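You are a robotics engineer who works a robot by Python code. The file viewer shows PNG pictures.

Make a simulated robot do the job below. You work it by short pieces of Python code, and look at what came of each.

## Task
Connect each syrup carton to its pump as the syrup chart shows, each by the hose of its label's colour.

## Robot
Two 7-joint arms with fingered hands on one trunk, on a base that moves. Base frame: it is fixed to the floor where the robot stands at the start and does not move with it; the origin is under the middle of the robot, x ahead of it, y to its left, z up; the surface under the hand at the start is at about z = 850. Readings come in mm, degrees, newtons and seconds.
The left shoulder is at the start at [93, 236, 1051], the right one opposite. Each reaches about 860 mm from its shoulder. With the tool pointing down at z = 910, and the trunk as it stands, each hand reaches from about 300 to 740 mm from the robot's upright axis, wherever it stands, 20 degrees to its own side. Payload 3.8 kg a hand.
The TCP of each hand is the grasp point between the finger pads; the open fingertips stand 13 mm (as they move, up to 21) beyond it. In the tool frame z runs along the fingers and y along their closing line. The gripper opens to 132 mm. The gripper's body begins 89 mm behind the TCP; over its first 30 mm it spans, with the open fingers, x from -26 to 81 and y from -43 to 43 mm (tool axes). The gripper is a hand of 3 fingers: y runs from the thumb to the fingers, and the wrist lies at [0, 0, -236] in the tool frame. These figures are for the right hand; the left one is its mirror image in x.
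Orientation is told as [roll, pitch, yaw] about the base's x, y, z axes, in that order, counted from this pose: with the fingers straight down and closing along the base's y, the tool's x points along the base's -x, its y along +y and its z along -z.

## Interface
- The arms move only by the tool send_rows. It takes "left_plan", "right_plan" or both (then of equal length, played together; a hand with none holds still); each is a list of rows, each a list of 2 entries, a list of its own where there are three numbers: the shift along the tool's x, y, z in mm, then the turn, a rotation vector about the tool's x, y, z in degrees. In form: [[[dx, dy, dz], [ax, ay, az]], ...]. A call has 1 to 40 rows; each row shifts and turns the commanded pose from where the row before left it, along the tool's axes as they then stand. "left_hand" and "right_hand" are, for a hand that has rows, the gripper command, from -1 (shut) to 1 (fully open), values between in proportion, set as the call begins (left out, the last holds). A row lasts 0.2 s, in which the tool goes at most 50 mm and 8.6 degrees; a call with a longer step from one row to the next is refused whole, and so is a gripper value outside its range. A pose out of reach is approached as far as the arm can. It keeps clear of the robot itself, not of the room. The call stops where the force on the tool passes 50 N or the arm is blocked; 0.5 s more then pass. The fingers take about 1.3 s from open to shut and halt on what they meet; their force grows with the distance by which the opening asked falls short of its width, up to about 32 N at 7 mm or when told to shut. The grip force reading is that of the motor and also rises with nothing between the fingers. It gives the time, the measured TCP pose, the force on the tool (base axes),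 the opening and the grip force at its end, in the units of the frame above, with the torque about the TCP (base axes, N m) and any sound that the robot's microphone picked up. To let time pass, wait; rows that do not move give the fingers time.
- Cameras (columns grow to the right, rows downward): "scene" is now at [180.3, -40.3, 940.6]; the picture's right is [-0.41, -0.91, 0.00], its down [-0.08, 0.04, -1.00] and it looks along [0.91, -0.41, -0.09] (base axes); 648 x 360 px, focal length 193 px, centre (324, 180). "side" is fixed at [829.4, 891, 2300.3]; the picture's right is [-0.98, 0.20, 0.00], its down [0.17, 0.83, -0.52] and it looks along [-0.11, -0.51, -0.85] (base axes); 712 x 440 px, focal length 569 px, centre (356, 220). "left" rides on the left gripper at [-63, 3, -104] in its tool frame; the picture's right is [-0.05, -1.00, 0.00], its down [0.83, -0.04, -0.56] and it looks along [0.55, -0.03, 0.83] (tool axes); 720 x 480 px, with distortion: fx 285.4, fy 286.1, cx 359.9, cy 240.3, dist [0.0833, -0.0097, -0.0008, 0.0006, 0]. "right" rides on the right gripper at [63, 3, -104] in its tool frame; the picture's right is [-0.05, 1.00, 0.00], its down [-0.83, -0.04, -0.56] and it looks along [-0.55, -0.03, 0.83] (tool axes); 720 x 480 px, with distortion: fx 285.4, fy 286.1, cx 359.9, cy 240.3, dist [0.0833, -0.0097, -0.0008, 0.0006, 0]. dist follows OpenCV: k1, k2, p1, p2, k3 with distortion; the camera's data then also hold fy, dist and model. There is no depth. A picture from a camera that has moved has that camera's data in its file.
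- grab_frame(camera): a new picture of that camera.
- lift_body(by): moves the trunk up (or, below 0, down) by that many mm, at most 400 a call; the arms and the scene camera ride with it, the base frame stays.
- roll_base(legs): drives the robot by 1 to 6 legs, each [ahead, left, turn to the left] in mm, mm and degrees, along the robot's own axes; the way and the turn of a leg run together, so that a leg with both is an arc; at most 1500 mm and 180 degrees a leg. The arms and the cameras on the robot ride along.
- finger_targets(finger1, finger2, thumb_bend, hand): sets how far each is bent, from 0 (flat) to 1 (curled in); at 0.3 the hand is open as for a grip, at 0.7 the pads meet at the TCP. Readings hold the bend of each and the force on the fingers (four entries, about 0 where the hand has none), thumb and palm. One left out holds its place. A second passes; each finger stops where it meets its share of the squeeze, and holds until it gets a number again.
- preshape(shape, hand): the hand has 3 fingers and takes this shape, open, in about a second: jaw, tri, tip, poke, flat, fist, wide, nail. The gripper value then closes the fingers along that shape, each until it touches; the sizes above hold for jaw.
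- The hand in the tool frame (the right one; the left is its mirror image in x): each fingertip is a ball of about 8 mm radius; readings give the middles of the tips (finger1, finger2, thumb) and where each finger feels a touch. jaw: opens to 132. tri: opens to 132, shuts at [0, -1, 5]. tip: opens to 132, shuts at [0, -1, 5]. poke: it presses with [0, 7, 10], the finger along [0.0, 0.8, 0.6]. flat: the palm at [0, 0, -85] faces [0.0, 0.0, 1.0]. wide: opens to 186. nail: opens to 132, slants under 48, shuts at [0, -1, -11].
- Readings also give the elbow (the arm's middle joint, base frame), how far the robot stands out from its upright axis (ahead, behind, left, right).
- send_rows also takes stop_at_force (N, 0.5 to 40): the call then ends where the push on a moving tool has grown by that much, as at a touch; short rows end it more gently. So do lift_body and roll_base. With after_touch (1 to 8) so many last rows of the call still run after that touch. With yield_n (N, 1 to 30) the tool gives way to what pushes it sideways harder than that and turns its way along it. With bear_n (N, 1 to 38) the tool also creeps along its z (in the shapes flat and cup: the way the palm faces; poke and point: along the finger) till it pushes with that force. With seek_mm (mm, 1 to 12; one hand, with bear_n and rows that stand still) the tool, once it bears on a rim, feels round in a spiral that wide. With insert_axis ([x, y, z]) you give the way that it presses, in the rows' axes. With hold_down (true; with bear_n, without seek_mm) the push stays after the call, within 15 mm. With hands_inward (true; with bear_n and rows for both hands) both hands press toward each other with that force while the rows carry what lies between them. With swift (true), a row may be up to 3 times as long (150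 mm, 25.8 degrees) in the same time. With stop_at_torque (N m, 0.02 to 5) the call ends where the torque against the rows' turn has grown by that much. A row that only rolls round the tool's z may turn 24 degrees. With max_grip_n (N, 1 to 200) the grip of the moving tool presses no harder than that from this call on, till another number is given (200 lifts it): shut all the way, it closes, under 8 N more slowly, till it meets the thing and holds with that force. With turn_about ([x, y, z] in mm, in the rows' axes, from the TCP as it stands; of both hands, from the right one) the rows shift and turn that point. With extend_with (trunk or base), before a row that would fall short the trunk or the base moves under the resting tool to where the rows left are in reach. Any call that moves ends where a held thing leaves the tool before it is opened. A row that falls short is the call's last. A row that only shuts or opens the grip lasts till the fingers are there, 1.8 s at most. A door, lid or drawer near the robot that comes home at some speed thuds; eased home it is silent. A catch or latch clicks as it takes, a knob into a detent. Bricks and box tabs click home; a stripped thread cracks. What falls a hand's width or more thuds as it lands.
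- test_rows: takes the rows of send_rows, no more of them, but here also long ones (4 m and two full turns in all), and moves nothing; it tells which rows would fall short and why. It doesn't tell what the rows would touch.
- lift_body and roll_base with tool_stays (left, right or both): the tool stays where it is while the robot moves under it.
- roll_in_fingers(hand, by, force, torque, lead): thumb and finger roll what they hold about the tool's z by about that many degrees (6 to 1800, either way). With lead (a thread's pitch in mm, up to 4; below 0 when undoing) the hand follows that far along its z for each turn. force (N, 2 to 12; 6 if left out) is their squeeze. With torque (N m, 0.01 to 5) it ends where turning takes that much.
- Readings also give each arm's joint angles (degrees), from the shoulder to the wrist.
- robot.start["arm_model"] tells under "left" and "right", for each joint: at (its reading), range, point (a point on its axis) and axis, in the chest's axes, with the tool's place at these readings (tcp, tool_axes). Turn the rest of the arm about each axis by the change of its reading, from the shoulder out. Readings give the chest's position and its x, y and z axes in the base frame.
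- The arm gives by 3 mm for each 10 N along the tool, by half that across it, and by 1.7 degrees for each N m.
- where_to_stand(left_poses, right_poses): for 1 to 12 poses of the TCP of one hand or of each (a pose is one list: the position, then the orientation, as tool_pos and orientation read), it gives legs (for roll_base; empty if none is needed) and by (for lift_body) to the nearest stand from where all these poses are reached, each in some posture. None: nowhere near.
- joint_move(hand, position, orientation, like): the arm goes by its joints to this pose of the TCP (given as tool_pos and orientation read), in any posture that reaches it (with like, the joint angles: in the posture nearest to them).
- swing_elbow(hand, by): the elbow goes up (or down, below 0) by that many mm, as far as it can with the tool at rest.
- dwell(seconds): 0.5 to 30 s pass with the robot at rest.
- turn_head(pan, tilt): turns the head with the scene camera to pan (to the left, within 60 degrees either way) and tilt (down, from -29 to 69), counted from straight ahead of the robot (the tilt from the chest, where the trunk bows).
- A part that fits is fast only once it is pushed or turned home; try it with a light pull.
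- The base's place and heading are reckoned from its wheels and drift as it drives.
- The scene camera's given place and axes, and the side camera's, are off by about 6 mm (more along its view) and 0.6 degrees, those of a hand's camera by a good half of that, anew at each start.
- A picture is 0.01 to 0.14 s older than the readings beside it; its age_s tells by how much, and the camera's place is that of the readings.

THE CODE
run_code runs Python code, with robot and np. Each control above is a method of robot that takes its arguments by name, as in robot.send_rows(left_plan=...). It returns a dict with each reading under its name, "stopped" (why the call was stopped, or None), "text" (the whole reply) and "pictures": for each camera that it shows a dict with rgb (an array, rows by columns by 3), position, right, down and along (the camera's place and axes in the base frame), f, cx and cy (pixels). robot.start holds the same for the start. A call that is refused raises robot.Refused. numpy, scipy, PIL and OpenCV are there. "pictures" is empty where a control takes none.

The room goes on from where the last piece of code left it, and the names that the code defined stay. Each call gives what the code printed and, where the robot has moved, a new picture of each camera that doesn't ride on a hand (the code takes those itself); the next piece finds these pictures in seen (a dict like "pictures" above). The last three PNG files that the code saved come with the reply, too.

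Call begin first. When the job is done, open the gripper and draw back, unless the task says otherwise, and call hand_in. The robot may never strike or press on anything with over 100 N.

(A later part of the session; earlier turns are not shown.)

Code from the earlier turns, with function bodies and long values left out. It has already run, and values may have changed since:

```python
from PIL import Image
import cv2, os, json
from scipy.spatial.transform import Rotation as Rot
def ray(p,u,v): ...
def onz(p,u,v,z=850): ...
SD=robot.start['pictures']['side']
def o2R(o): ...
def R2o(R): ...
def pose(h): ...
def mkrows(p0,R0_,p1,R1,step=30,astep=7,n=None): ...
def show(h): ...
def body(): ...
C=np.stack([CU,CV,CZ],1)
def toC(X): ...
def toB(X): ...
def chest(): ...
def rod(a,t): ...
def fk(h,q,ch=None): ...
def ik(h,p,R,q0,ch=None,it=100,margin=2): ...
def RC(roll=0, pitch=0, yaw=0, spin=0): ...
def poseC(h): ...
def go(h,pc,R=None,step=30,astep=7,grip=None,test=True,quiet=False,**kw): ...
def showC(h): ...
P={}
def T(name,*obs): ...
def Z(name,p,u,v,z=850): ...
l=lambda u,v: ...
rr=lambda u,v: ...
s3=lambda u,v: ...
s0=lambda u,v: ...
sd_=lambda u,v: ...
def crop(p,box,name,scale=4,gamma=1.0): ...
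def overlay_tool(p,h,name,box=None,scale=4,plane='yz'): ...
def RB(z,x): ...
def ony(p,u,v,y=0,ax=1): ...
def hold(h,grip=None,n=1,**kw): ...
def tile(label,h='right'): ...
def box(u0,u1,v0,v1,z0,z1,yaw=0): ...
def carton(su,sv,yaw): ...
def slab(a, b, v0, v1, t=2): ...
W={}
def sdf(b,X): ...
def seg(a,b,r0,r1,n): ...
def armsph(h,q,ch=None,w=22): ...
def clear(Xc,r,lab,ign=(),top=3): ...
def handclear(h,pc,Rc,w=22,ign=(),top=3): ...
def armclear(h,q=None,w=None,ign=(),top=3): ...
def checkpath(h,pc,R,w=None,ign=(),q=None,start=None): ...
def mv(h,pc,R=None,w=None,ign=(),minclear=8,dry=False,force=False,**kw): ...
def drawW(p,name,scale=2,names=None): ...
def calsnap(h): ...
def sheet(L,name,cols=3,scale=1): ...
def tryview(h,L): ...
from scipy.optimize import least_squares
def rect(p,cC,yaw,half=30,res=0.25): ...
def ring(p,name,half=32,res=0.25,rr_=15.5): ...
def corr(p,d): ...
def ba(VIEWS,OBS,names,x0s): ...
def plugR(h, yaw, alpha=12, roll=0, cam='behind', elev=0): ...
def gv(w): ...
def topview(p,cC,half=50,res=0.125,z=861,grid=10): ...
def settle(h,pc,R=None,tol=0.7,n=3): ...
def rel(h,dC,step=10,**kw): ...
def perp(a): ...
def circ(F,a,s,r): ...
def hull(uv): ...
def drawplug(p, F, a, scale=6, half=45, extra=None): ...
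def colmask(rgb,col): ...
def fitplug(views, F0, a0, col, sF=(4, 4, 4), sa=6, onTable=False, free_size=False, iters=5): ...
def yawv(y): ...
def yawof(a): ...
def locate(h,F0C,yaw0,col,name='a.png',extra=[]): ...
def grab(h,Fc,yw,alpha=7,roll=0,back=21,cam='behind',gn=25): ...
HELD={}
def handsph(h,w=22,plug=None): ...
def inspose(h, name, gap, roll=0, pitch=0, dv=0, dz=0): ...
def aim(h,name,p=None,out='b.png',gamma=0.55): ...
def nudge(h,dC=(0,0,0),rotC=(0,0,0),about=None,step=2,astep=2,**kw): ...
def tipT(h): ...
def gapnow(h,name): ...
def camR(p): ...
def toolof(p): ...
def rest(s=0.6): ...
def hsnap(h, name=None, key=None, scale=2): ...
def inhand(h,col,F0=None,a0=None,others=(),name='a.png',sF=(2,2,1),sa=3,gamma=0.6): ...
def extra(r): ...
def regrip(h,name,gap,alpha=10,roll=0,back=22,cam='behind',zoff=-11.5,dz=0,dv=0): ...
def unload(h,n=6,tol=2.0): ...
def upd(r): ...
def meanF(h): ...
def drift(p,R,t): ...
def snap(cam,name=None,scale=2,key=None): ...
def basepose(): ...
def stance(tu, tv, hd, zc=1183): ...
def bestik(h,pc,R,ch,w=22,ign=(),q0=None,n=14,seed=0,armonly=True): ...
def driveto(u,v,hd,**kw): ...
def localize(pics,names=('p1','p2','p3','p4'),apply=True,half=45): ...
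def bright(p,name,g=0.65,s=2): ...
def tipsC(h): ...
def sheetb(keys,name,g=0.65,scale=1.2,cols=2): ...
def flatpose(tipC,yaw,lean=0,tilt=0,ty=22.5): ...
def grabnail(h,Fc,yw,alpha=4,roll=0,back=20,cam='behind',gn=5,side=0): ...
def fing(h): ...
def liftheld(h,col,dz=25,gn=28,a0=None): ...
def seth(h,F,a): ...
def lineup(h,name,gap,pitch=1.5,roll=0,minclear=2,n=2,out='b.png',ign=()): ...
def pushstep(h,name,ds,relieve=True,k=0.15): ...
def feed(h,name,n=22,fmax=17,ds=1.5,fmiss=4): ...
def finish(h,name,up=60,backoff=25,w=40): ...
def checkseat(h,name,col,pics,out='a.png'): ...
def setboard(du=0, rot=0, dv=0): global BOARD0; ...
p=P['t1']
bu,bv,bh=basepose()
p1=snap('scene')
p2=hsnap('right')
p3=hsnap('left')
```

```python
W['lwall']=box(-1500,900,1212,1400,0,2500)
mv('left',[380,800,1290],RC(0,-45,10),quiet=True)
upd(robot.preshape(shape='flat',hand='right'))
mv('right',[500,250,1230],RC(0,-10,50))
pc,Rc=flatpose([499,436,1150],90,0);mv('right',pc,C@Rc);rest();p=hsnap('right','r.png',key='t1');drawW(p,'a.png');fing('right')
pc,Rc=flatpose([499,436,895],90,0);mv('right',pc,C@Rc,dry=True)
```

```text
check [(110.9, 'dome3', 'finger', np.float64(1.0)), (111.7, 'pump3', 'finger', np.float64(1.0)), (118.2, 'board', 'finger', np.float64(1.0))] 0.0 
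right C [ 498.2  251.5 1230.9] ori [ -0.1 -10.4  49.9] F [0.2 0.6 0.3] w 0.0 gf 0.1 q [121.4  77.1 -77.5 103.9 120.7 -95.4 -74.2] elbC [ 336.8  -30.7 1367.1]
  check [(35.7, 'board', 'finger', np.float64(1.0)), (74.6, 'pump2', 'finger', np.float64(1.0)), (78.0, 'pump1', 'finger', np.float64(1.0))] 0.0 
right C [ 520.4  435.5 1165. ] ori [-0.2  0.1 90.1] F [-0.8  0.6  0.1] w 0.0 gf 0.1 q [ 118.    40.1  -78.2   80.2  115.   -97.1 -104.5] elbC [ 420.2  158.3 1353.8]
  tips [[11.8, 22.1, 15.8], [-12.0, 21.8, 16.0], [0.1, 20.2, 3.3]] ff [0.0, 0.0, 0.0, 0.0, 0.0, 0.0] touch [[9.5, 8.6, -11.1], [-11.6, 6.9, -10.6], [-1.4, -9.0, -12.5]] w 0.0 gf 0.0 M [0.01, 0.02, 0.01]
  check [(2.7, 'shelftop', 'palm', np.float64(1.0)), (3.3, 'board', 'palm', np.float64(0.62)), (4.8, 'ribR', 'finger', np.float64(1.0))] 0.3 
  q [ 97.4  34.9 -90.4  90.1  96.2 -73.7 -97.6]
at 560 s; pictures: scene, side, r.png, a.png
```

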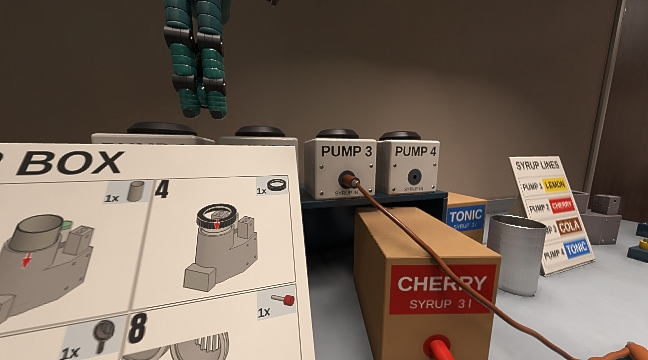

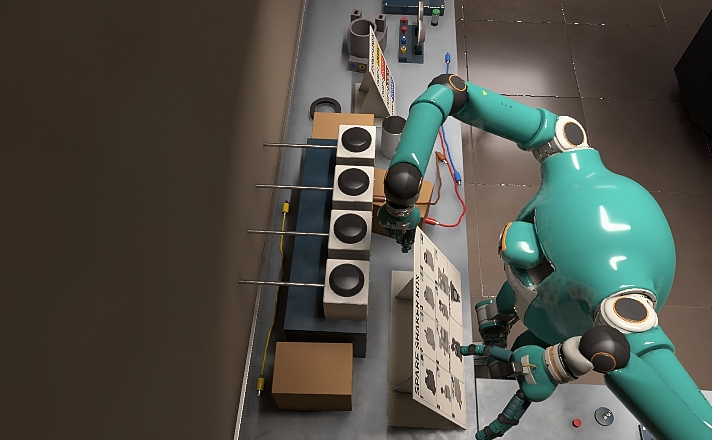

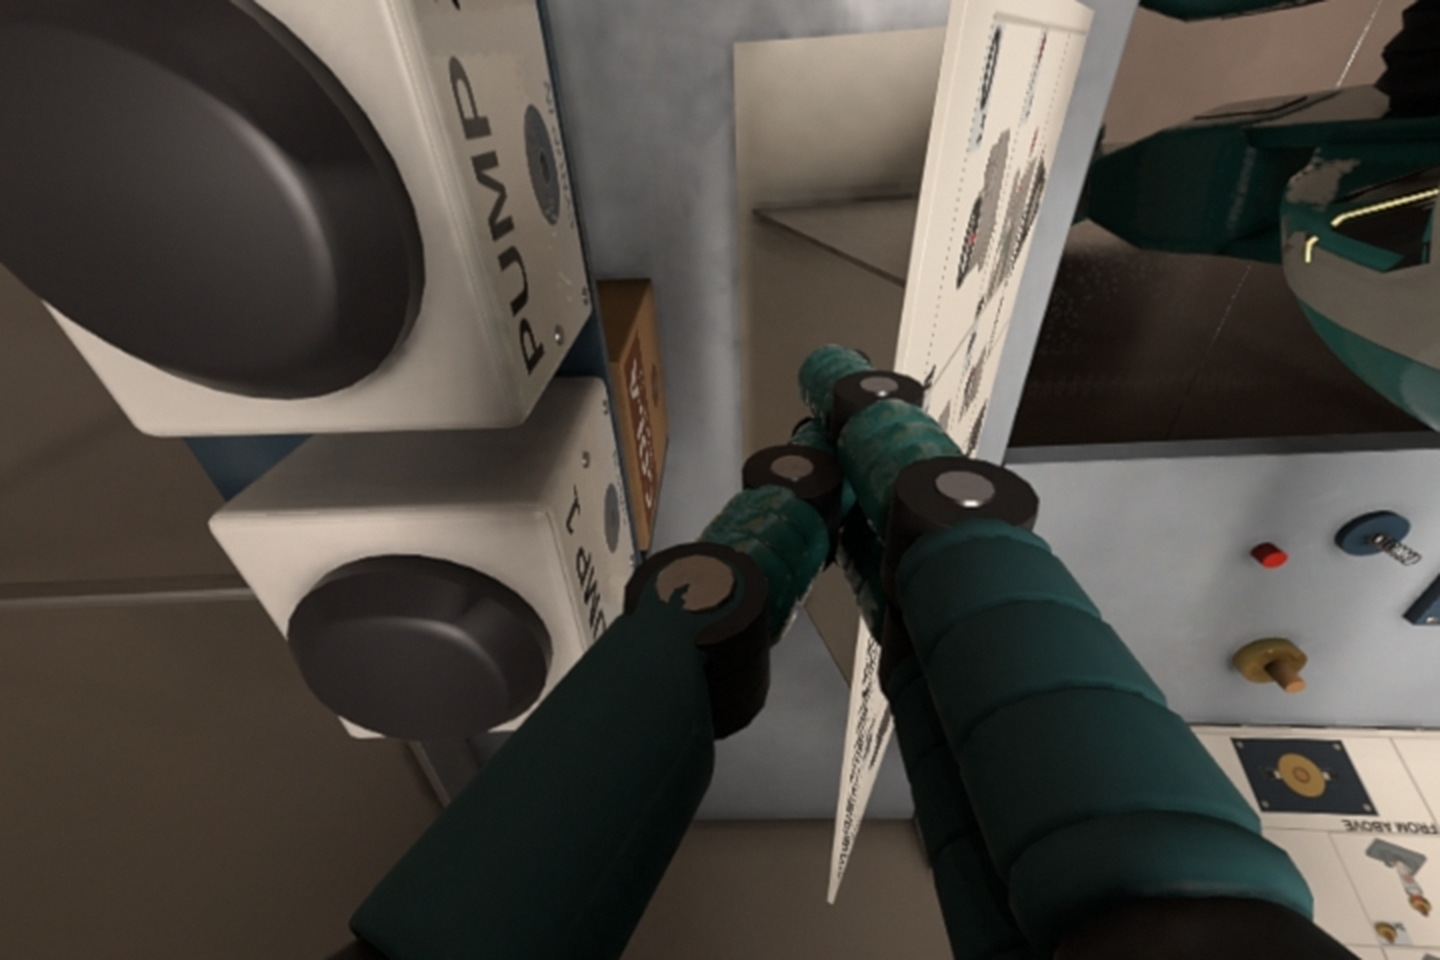

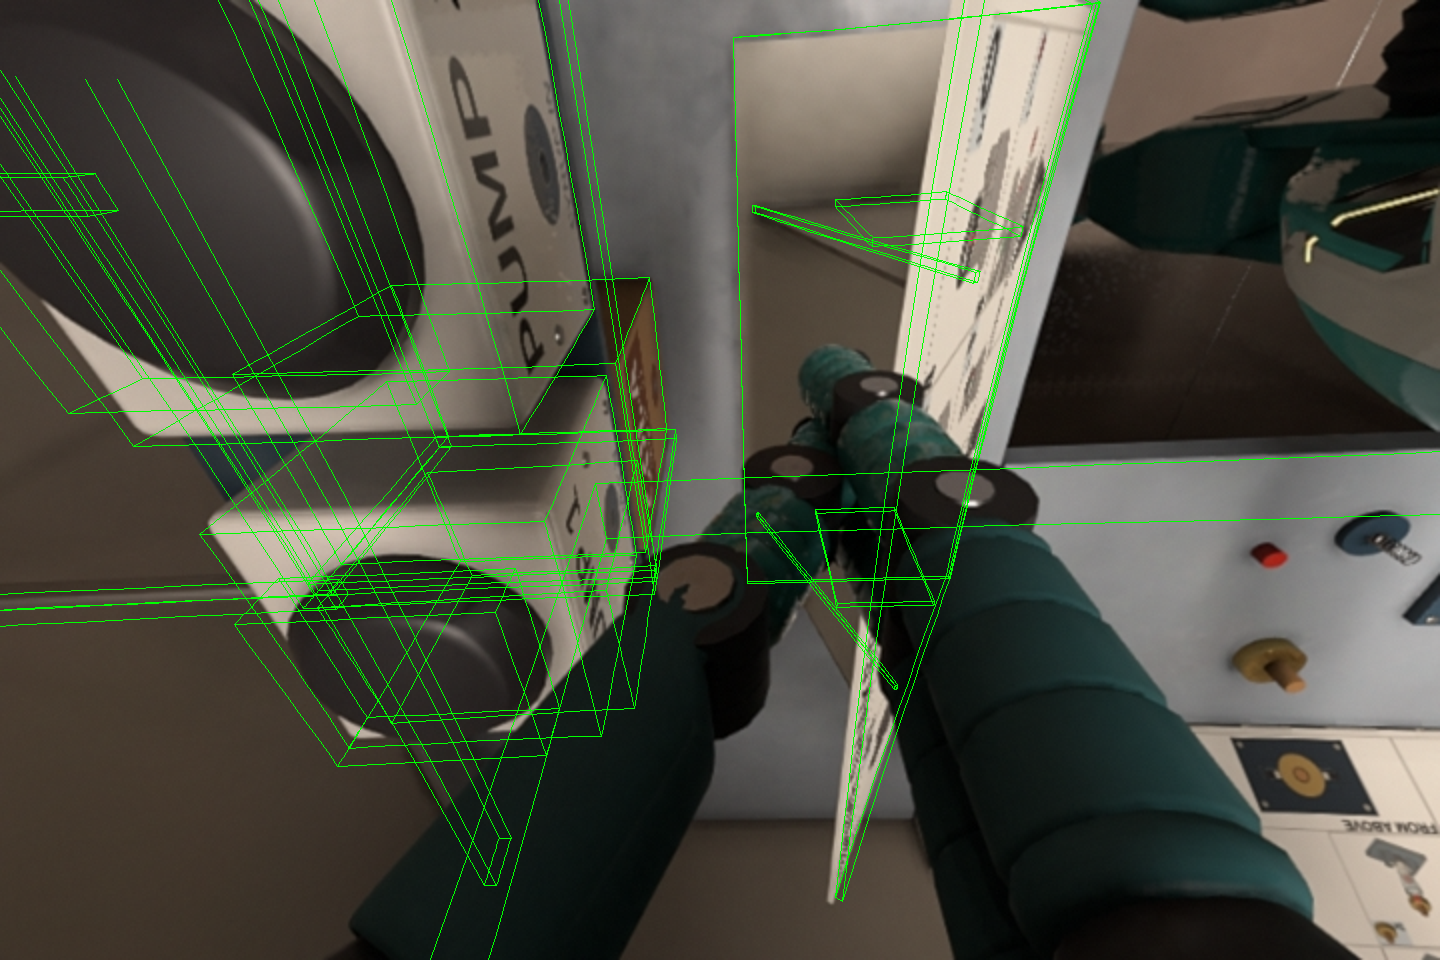

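```python
p=P['t1']
for (u,v) in[(950,0),(902,310),(830,902)]: print(toC(onz(p,u/2,v/2,1116)))
def onv(p,u,v,vv):
    o,dd=ray(p,u,v);o=toC(o);dd=toC(dd);return o+dd*(vv-o[1])/dd[1]
print('rib',onv(p,755/2,211/2,436),onv(p,902/2,286/2,436))
BOARD0['board']=slab((320,850),(474,1116),351,773)
for n,v in (('R',437),('L',688)): BOARD0['rib'+n]=slab((503,852),(437,1055),v-2,v+2,1)
setboard()
W['shelftop']=box(572,768,35,606,1016,1030)
mv('right',[500,330,1230],RC(0,-10,70));mv('right',[450,60,1230],RC(0,-10,10))
upd(robot.preshape(shape='flat',hand='left'))
Rl=RC(-50,0,0);Rlc=C.T@Rl;tipL=np.array([0,22.5,16])
mv('left',[480,860,1180],RC(-25,-20,0))
mv('left',np.array([522,800,1003])-Rlc@tipL,Rl);rest();p=hsnap('left','l.png',key='t2');drawW(p,'a.png')
mv('left',np.array([522,665,890])-Rlc@tipL,Rl,dry=True)
```

```text
[ 475.   360.9 1116. ]
[ 475.1  420.6 1116. ]
[ 474.8  770.5 1116. ]
rib [502.4 436.  863.1] [ 454.4  436.  1041.4]
  check [(35.3, 'board', 'finger', np.float64(0.12)), (79.4, 'pump2', 'finger', np.float64(0.12)), (84.5, 'dome2', 'thumb', np.float64(0.12))] 0.0 
right C [ 502.2  331.  1232.4] ori [ -0.  -10.   69.8] F [0.2 0.1 0.1] w 0.0 gf 0.0 q [121.5  64.8 -75.   96.6 121.9 -94.8 -88.1] elbC [ 374.1   26.9 1373.7]
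  check [(94.0, 'board', 'finger', np.float64(0.06)), (119.3, 'pump2', 'finger', np.float64(0.06)), (120.0, 'dome2', 'finger', np.float64(0.06))] 0.3 
right C [ 449.9   58.9 1229.9] ori [ -0.  -10.1  10.1] F [-0.2  0.3 -0.6] w 0.0 gf 0.0 q [ 120.1  106.3  -76.   112.8  116.9 -106.5  -54.6] elbC [ 215.2 -127.3 1323.4]
  check [(100.7, 'board', 'finger', np.float64(0.9)), (193.1, 'sidestuff', 'upper', np.float64(1.0)), (200.6, 'lwall', 'fore', np.float64(1.0))] 0.1 
left C [ 477.2  859.5 1180.1] ori [-24.8 -20.1  -0.2] F [-0.1  0.5  0.5] w 0.2 gf 0.1 q [ 83.5  93.1 -56.5  79.8 -54.3  88.5 -90.2] elbC [ 126.7  933.  1277. ]
  check [(65.8, 'board', 'finger', np.float64(0.55)), (80.1, 'lemon', 'finger', np.float64(1.0)), (114.9, 'ribL', 'finger', np.float64(1.0))] 0.3 
left C [ 521.8  798.2 1033.9] ori [-50.2   0.4   0.2] F [-0.1  0.6  0.2] w 0.2 gf 0.0 q [ 73.2  69.  -63.   53.1 -39.5  96.2 -96.6] elbC [ 233.8  902.7 1189.8]
  check [(-2.3, 'lemon', 'cam', np.float64(1.0)), (11.0, 'ribL', 'finger', np.float64(1.0)), (25.8, 'boardbase', 'finger', np.float64(1.0))] 0.0 
  q [ 63.9  63.4 -65.8  75.4 -43.6  69.5 -90. ]
at 570 s; pictures: scene, side, l.png, a.png
```

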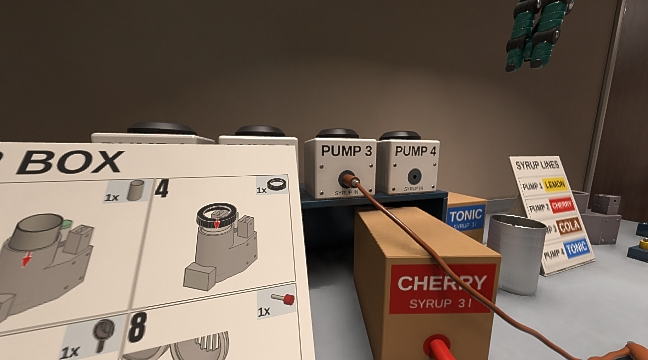

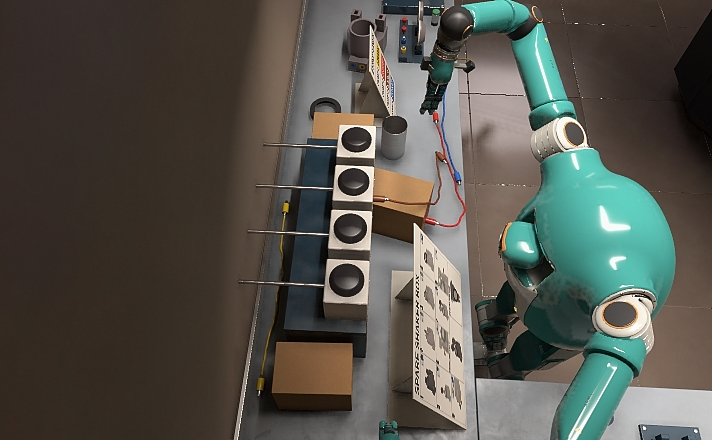

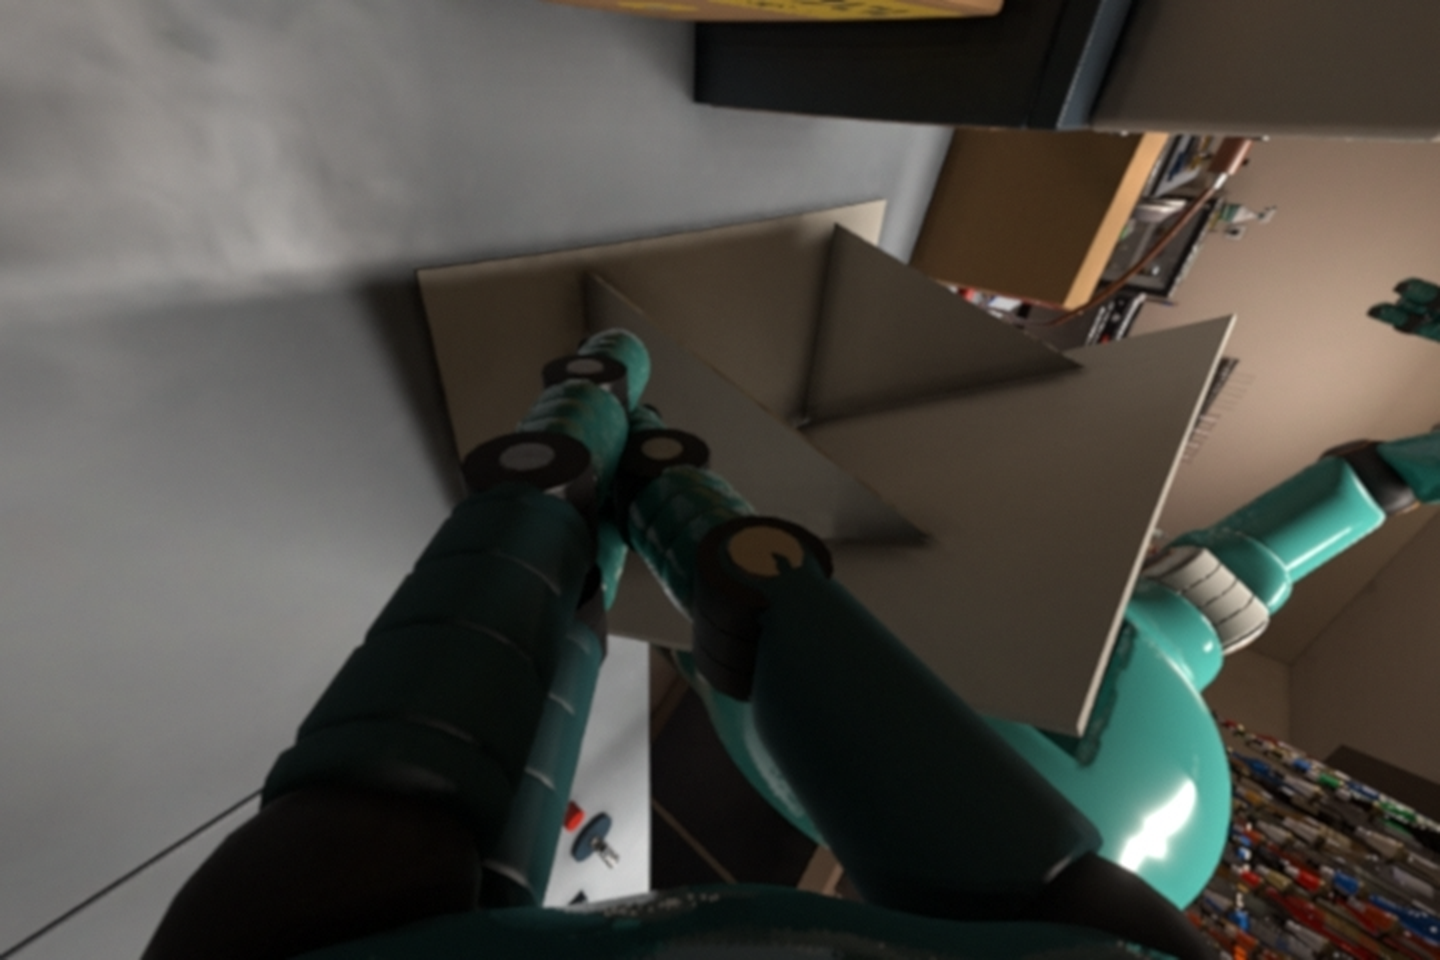

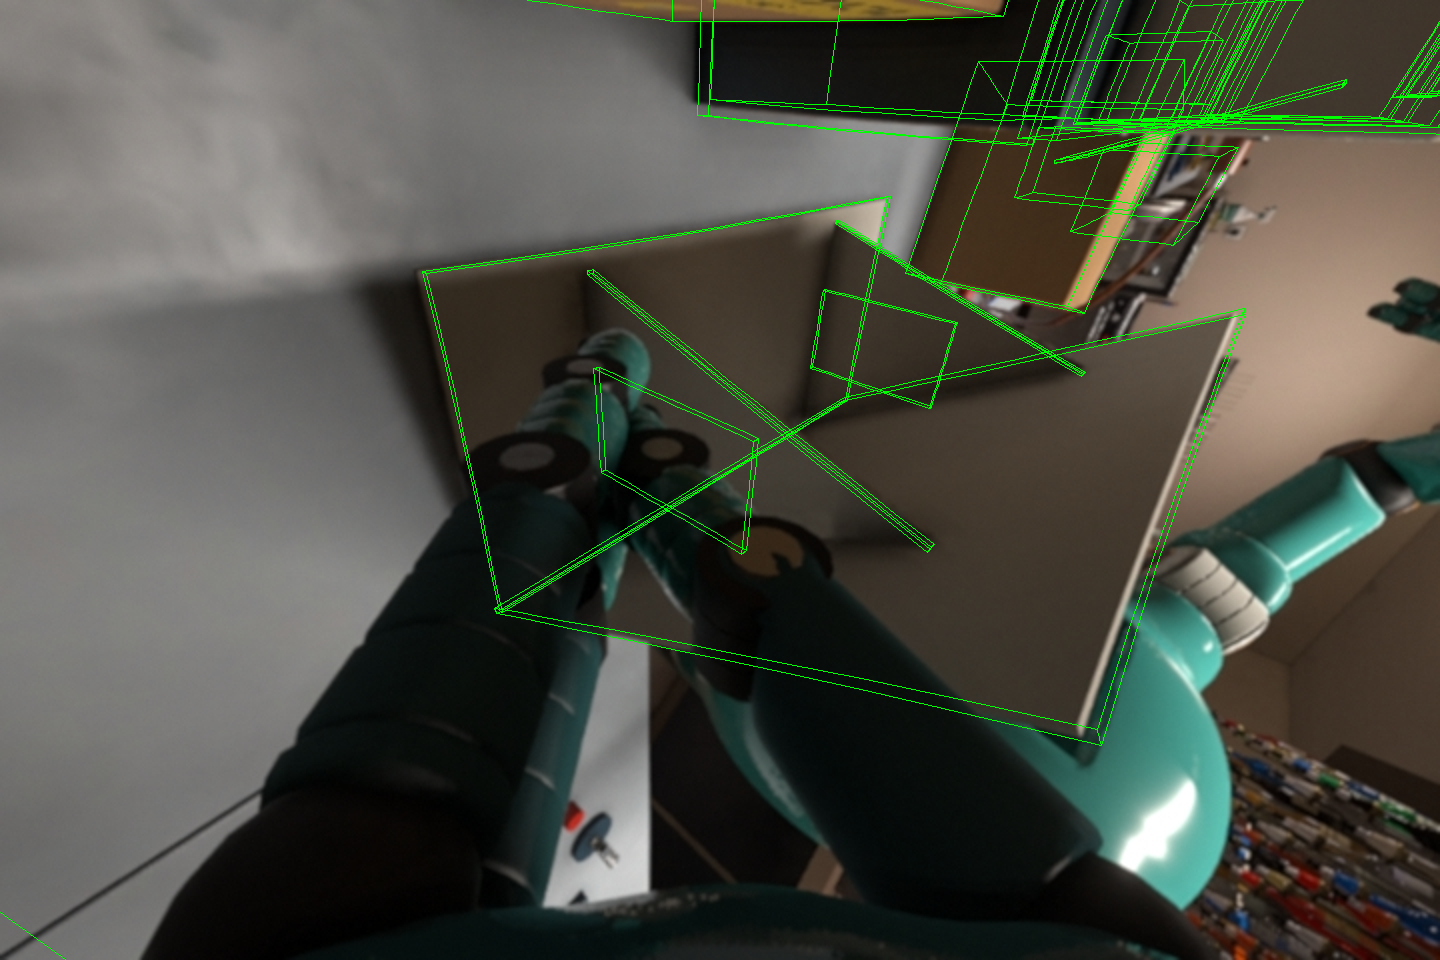

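```python
W['shelftop']=box(574,768,35,606,1016,1030);W['shelfL']=box(574,768,597,606,850,1020);W['shelfR']=box(574,768,35,45,850,1020)
Rl=RC(-50,0,12);Rlc=C.T@Rl
mv('left',np.array([510,790,985])-Rlc@tipL,Rl)
mv('left',np.array([523,668,890])-Rlc@tipL,Rl,minclear=5,step=8,stop_at_force=4);rest();hsnap('left',key='m0')
s0=snap('side');t0=poseC('left')[0]
for i in range(8):
    nudge('left',[-3,0,0],step=1.5,quiet=True);f=meanF('left');print(poseC('left')[0]-t0,f)
    if f[0]>9:break
hsnap('left',key='m1');s1=snap('side')
sheetb(['m0','m1'],'a.png')
Image.fromarray(np.hstack([cv2.resize(s['rgb'][210:440,370:500],None,fx=4,fy=4,interpolation=cv2.INTER_CUBIC) for s in(s0,s1)])).save('b.png')
```

```text
check [(59.9, 'board', 'thumb', np.float64(1.0)), (83.5, 'lemon', 'finger', np.float64(0.5)), (97.0, 'ribL', 'finger', np.float64(1.0))] 0.1 
left C [ 509.2  789.3 1009.4] ori [-50.1  -0.1  11.7] F [-0.3 -0.4  1.2] w 0.2 gf 0.1 q [ 64.4  78.6 -61.1  72.3 -36.5  77.6 -88.3] elbC [ 175.4  931.9 1193.2]
  check [(8.1, 'ribL', 'finger', np.float64(1.0)), (20.0, 'lemon', 'cam', np.float64(1.0)), (25.8, 'boardbase', 'finger', np.float64(1.0))] 0.0 
left C [522.4 665.9 916.9] ori [-49.8  -0.4  12.2] F [ 0.3 -0.4 -0.1] w 0.2 gf 0.2 q [ 61.3  69.9 -66.5  86.3 -43.9  55.3 -80.5] elbC [ 204.3  912.8 1149. ]
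[-2.4  0.4 -1.1] [ 0.  -0.1  0.2]
[-4.3 -0.9  0.7] [-0.1  0.1  0.3]
[-8.2 -2.1  0. ] [1.2 0.4 0.8]
[-12.3  -0.9  -0.2] [1.4 0.  0.1]
[-15.3  -2.   -0.6] [1.2 0.1 0.8]
[-17.5  -1.9  -1.2] [ 0.6 -0.1  0. ]
[-20.4  -2.3   1.1] [ 0.7  0.2 -0.1]
[-23.5  -2.7  -0.5] [0.5 0.1 0.4]
at 590 s; pictures: scene, side, a.png, b.png
```

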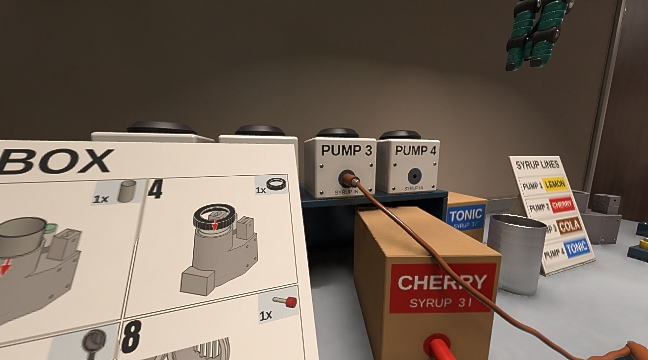

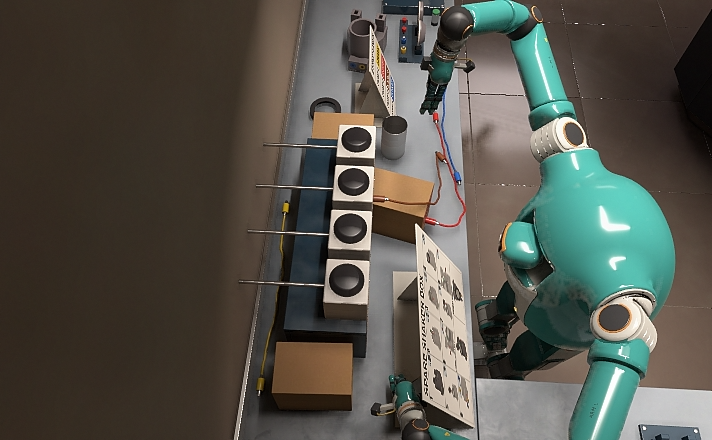

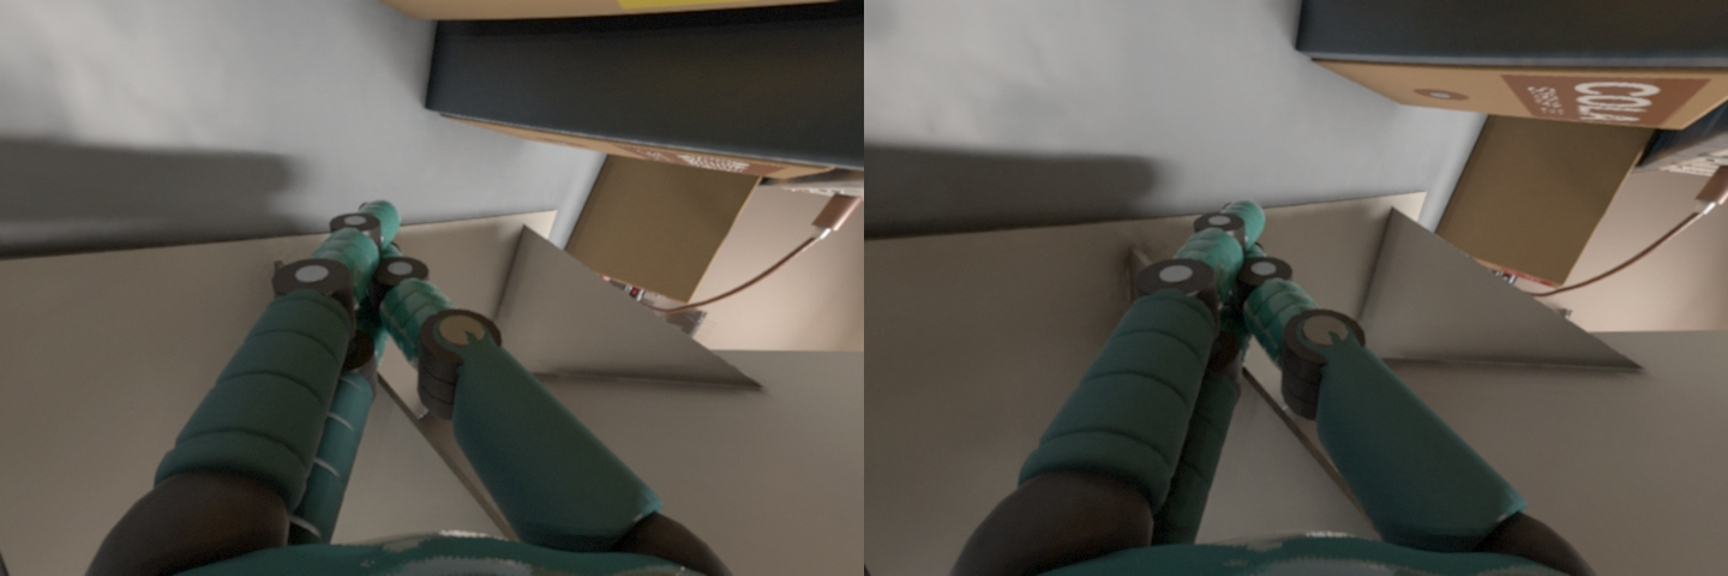

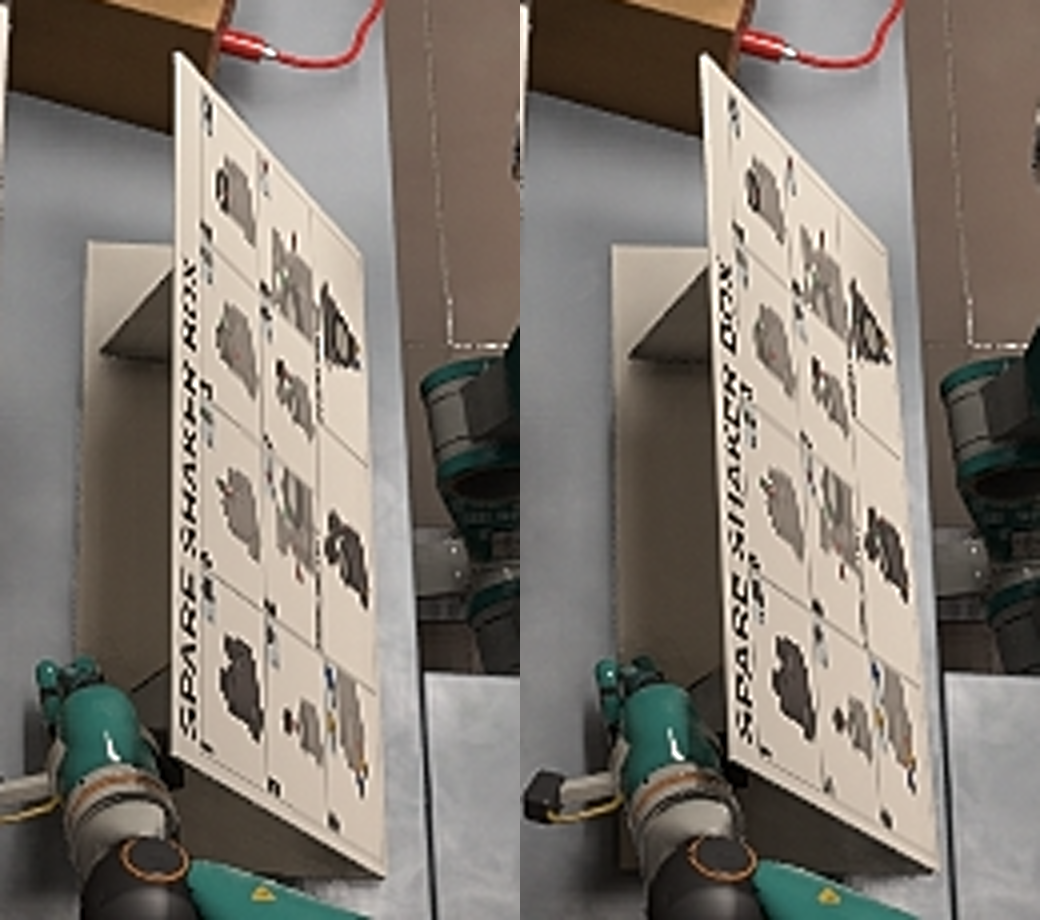

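```python
for i in range(12):
    nudge('left',[-4.6,0,0],step=1.6,quiet=True);f=meanF('left');print((poseC('left')[0]-t0)[0].round(1),f)
    if f[0]>2.4:break
nudge('left',[15,0,0],step=5,quiet=True)
p_,R_=poseC('left');go('left',p_+[10,130,115],step=10,test=False,stop_at_force=3);rest()
p=hsnap('left','l.png',key='t2');s1=snap('side');crop(s1,(330,200,520,440),'b.png',4)
```

```text
-27.1 [0.8 0.1 0.7]
-32.5 [ 0.5 -0.1  0.4]
-38.8 [0.2 0.3 0.1]
-42.3 [0.8 0.3 0.2]
-46.6 [ 0.7  0.3 -0.1]
-51.3 [0.8 0.2 0.4]
-55.0 [ 0.8 -0.5  0.3]
-59.3 [0.8 0.1 0.2]
-64.7 [ 0.7 -0.2  0.9]
-69.4 [0.7 0.1 0.3]
-75.4 [ 0.2 -0.1  0.3]
-79.4 [0.8 0.1 0.3]
left C [ 469.7  794.6 1032.5] ori [-49.6  -0.4  12.1] F [-0.3  0.   0.3] w 0.2 gf 0.2 q [ 62.6  87.8 -60.7  82.1 -33.   75.5 -87.6] elbC [ 137.1  943.5 1215.6]
at 617 s; pictures: scene, side, l.png, b.png
```

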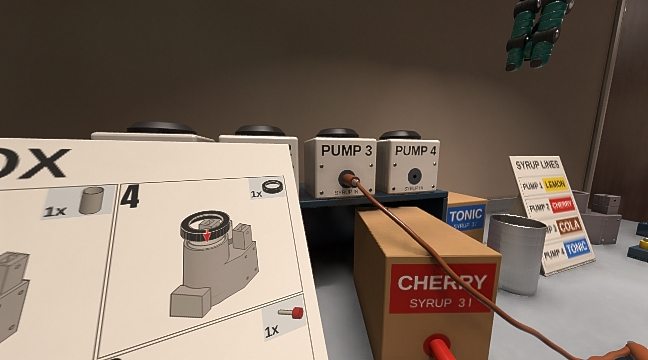

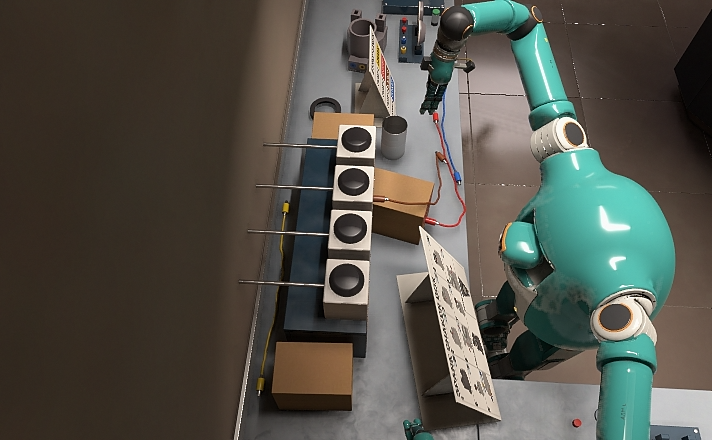

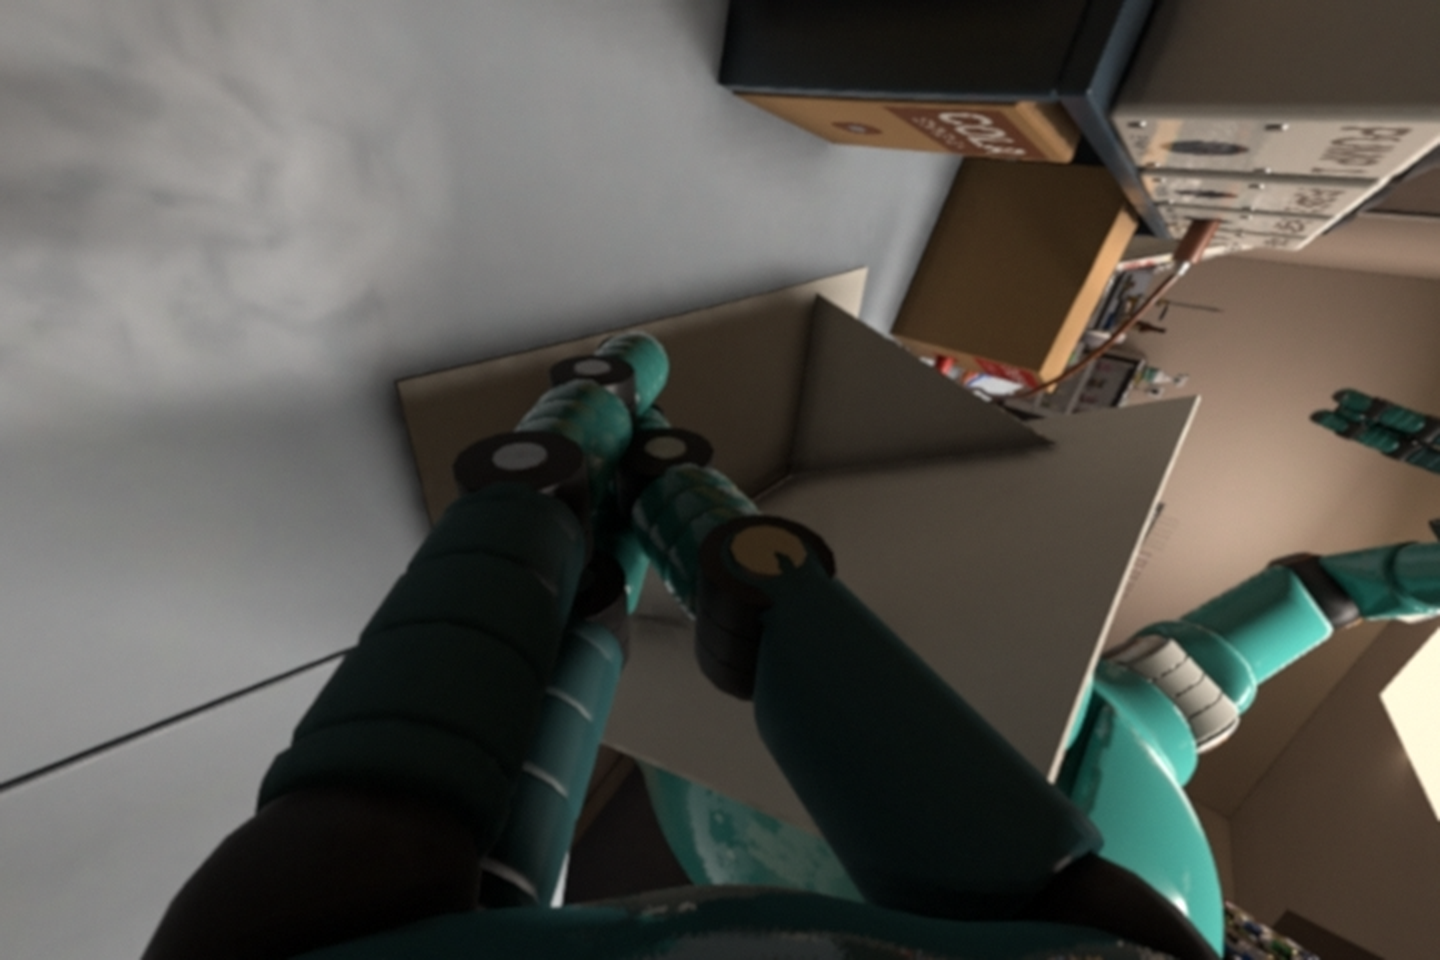

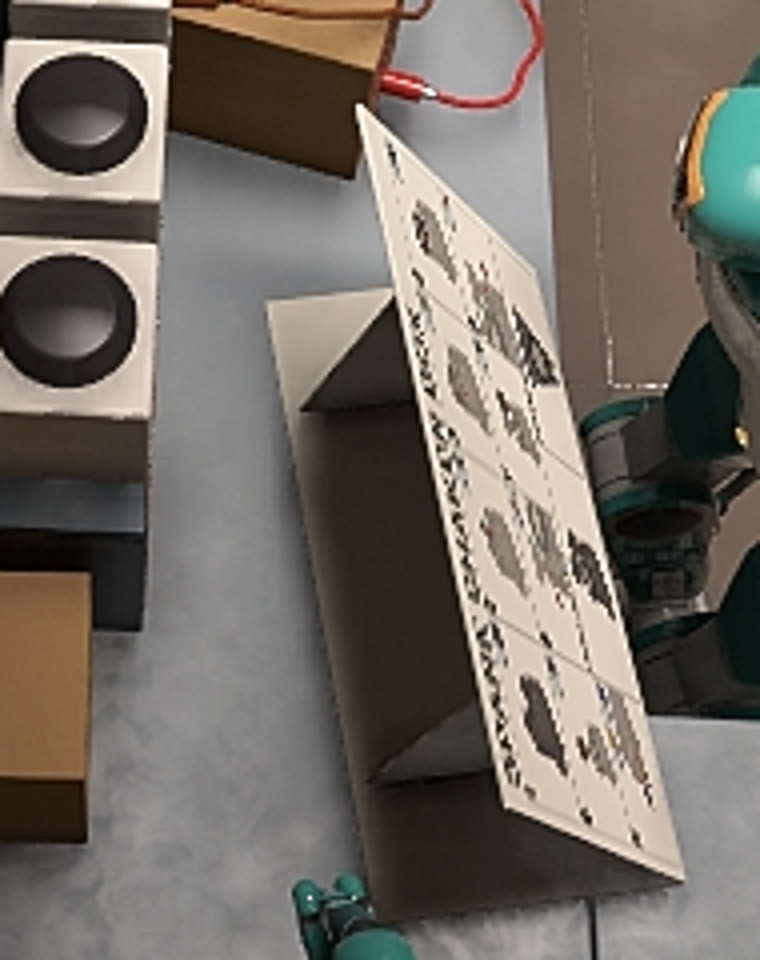

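```python
B0=dict(tr=(414,223.2,1114),tl=(412.4,398.8,1114),br=(392,271.2,852),fl=(466,429.2,852))
def boardfit(now):
    A=np.array([toC(onz(SD,*B0[k]))[:2] for k in now]);B=np.array([toC(onz(SD,*now[k],B0[k][2]))[:2] for k in now]);c0=np.array([416,561.])
    def f(x): Rz=Rot.from_euler('z',x[2],degrees=True).as_matrix()[:2,:2];return ((A-c0)@Rz.T+c0+x[:2]-B).ravel()
    s=least_squares(f,np.zeros(3));print('board du,dv,rot',s.x,'res',s.fun);setboard(s.x[0],s.x[2],s.x[1]);return s.x
BOARD0['board']=slab((320,850),(474,1114),351,773)
boardfit(dict(tr=(419.5,226),tl=(456.3,401.3),br=(396.5,275.5),fl=(501,420)))
drawW(P['t2'],'a.png',1.5)
mv('left',[470,880,1150],RC(-25,-20,10));mv('left',[420,850,1280],RC(0,-45,10))
for g,pt in((20,0),(20,3),(5,3),(0,3),(0,6)): a_,b_=inspose('right','cola',g,pitch=pt);print(g,pt,handclear('right',a_,C.T@b_,10,top=5))
```

```text
board du,dv,rot [-50.6  -6.6  10.4] res [ 0.4 -0.4  0.3  0.2 -1.   1.1  0.3 -0.8]
  check [(88.1, 'board', 'thumb', np.float64(0.11)), (130.8, 'lemon', 'finger', np.float64(0.11)), (133.0, 'ribL', 'finger', np.float64(0.11))] 0.0 
left C [ 470.5  878.7 1151.7] ori [-25.  -19.6   9.5] F [ 0.2 -0.3 -0.9] w 0.2 gf 0.0 q [ 76.2  98.2 -54.2  85.8 -55.4  80.6 -83.3] elbC [  97.9  942.3 1280.1]
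  check [(133.6, 'board', 'finger', np.float64(0.22)), (189.5, 'sidestuff', 'upper', np.float64(0.11)), (199.5, 'lwall', 'fore', np.float64(0.11))] 0.0 
left C [ 423.5  853.1 1280.2] ori [ -0.3 -45.2  10.3] F [-0.  -0.3  0.5] w 0.2 gf 0.0 q [ 84.2 113.8 -40.9 117.2 -79.8  75.6 -54.2] elbC [   8.9  924.7 1317.8]
20 0 [(11.3, 'pump1', 'wrist'), (17.1, 'shelftop', 'palm'), (18.1, 'cola', 'palm'), (22.4, 'counter', 'finger'), (24.9, 'shelfL', 'finger')]
20 3 [(19.9, 'counter', 'finger'), (22.4, 'cola', 'finger'), (22.9, 'pump1', 'wrist'), (23.3, 'shelftop', 'palm'), (26.3, 'shelfL', 'finger')]
5 3 [(7.4, 'cola', 'finger'), (7.9, 'pump1', 'wrist'), (8.3, 'shelftop', 'palm'), (13.8, 'shelfL', 'finger'), (19.9, 'counter', 'finger')]
0 3 [(2.4, 'cola', 'finger'), (2.9, 'pump1', 'wrist'), (3.3, 'shelftop', 'palm'), (10.3, 'shelfL', 'finger'), (17.7, 'dome1', 'wrist')]
0 6 [(2.2, 'cola', 'finger'), (9.5, 'shelftop', 'palm'), (11.3, 'shelfL', 'finger'), (13.6, 'pump1', 'wrist'), (17.4, 'counter', 'finger')]
at 621 s; pictures: scene, side, a.png
```

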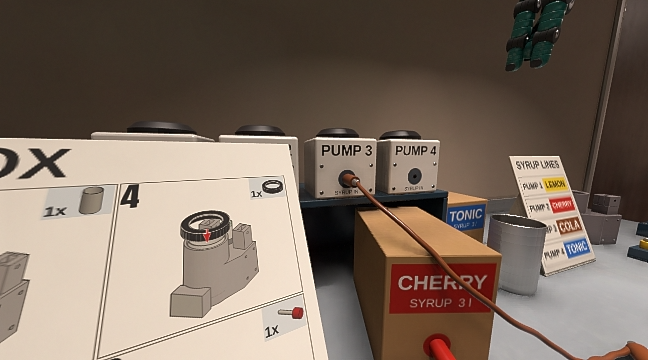

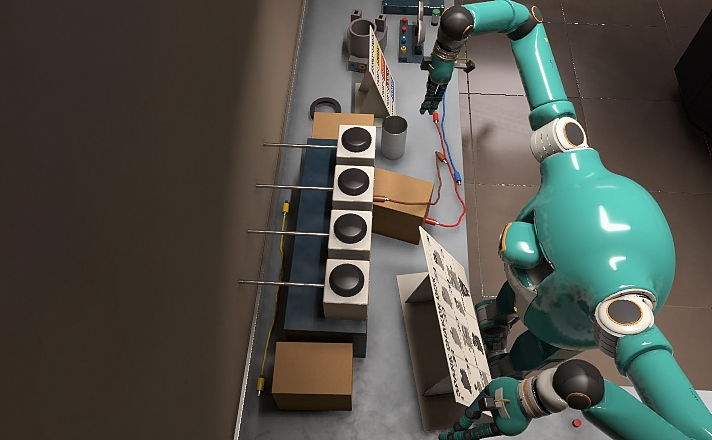

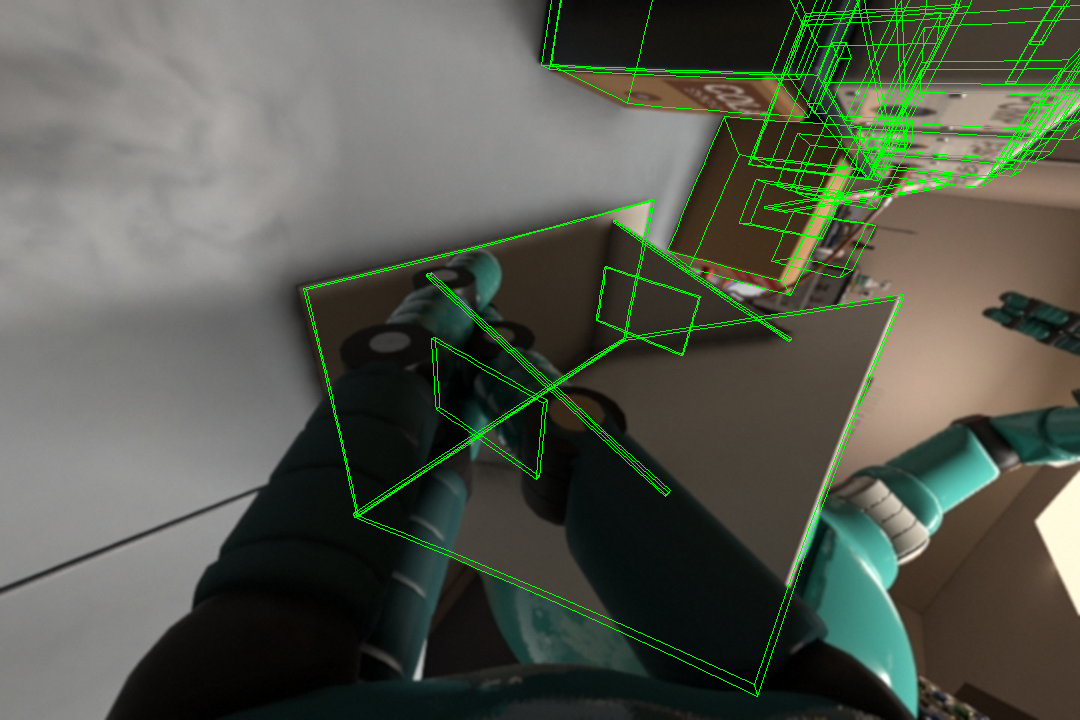

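```python
upd(robot.preshape(shape='nail',hand='right'));hold('right',gv(22),2)
mv('right',[400,0,1100],plugR('right',-45,3))
mv('right',[384,-10,900],plugR('right',-90,3));rest();p=hsnap('right','r.png',key='t1')
Image.fromarray(topview(p,[380,-20],half=60,res=0.15,z=854)).save('a.png')
```

```text
check [(124.5, 'pump4', 'finger', np.float64(0.92)), (137.1, 'dome4', 'finger', np.float64(0.85)), (142.3, 'cup', 'finger', np.float64(1.0))] 0.3 
right C [ 398.5   -2.3 1101.7] ori [  0.   -3.1 -45.3] F [-0.5  0.3  0.1] w 21.0 gf 0.1 q [110.1 121.9 -87.1 127.5 109.7 -96.6  -7.6] elbC [ 142. -151. 1289.]
  check [(32.8, 'cup', 'finger', np.float64(1.0)), (52.3, 'counter', 'finger', np.float64(1.0)), (73.8, 'cherry', 'cam', np.float64(1.0))] 0.0 
right C [382.8  -8.1 900.9] ori [  0.   -3.  -89.9] F [0.2 0.1 0.5] w 21.0 gf 0.0 q [  89.4  115.6 -109.3  133.4   84.5  -62.3   43.7] elbC [ 172.4 -147.1 1285.4]
at 631 s; pictures: scene, side, r.png, a.png
```

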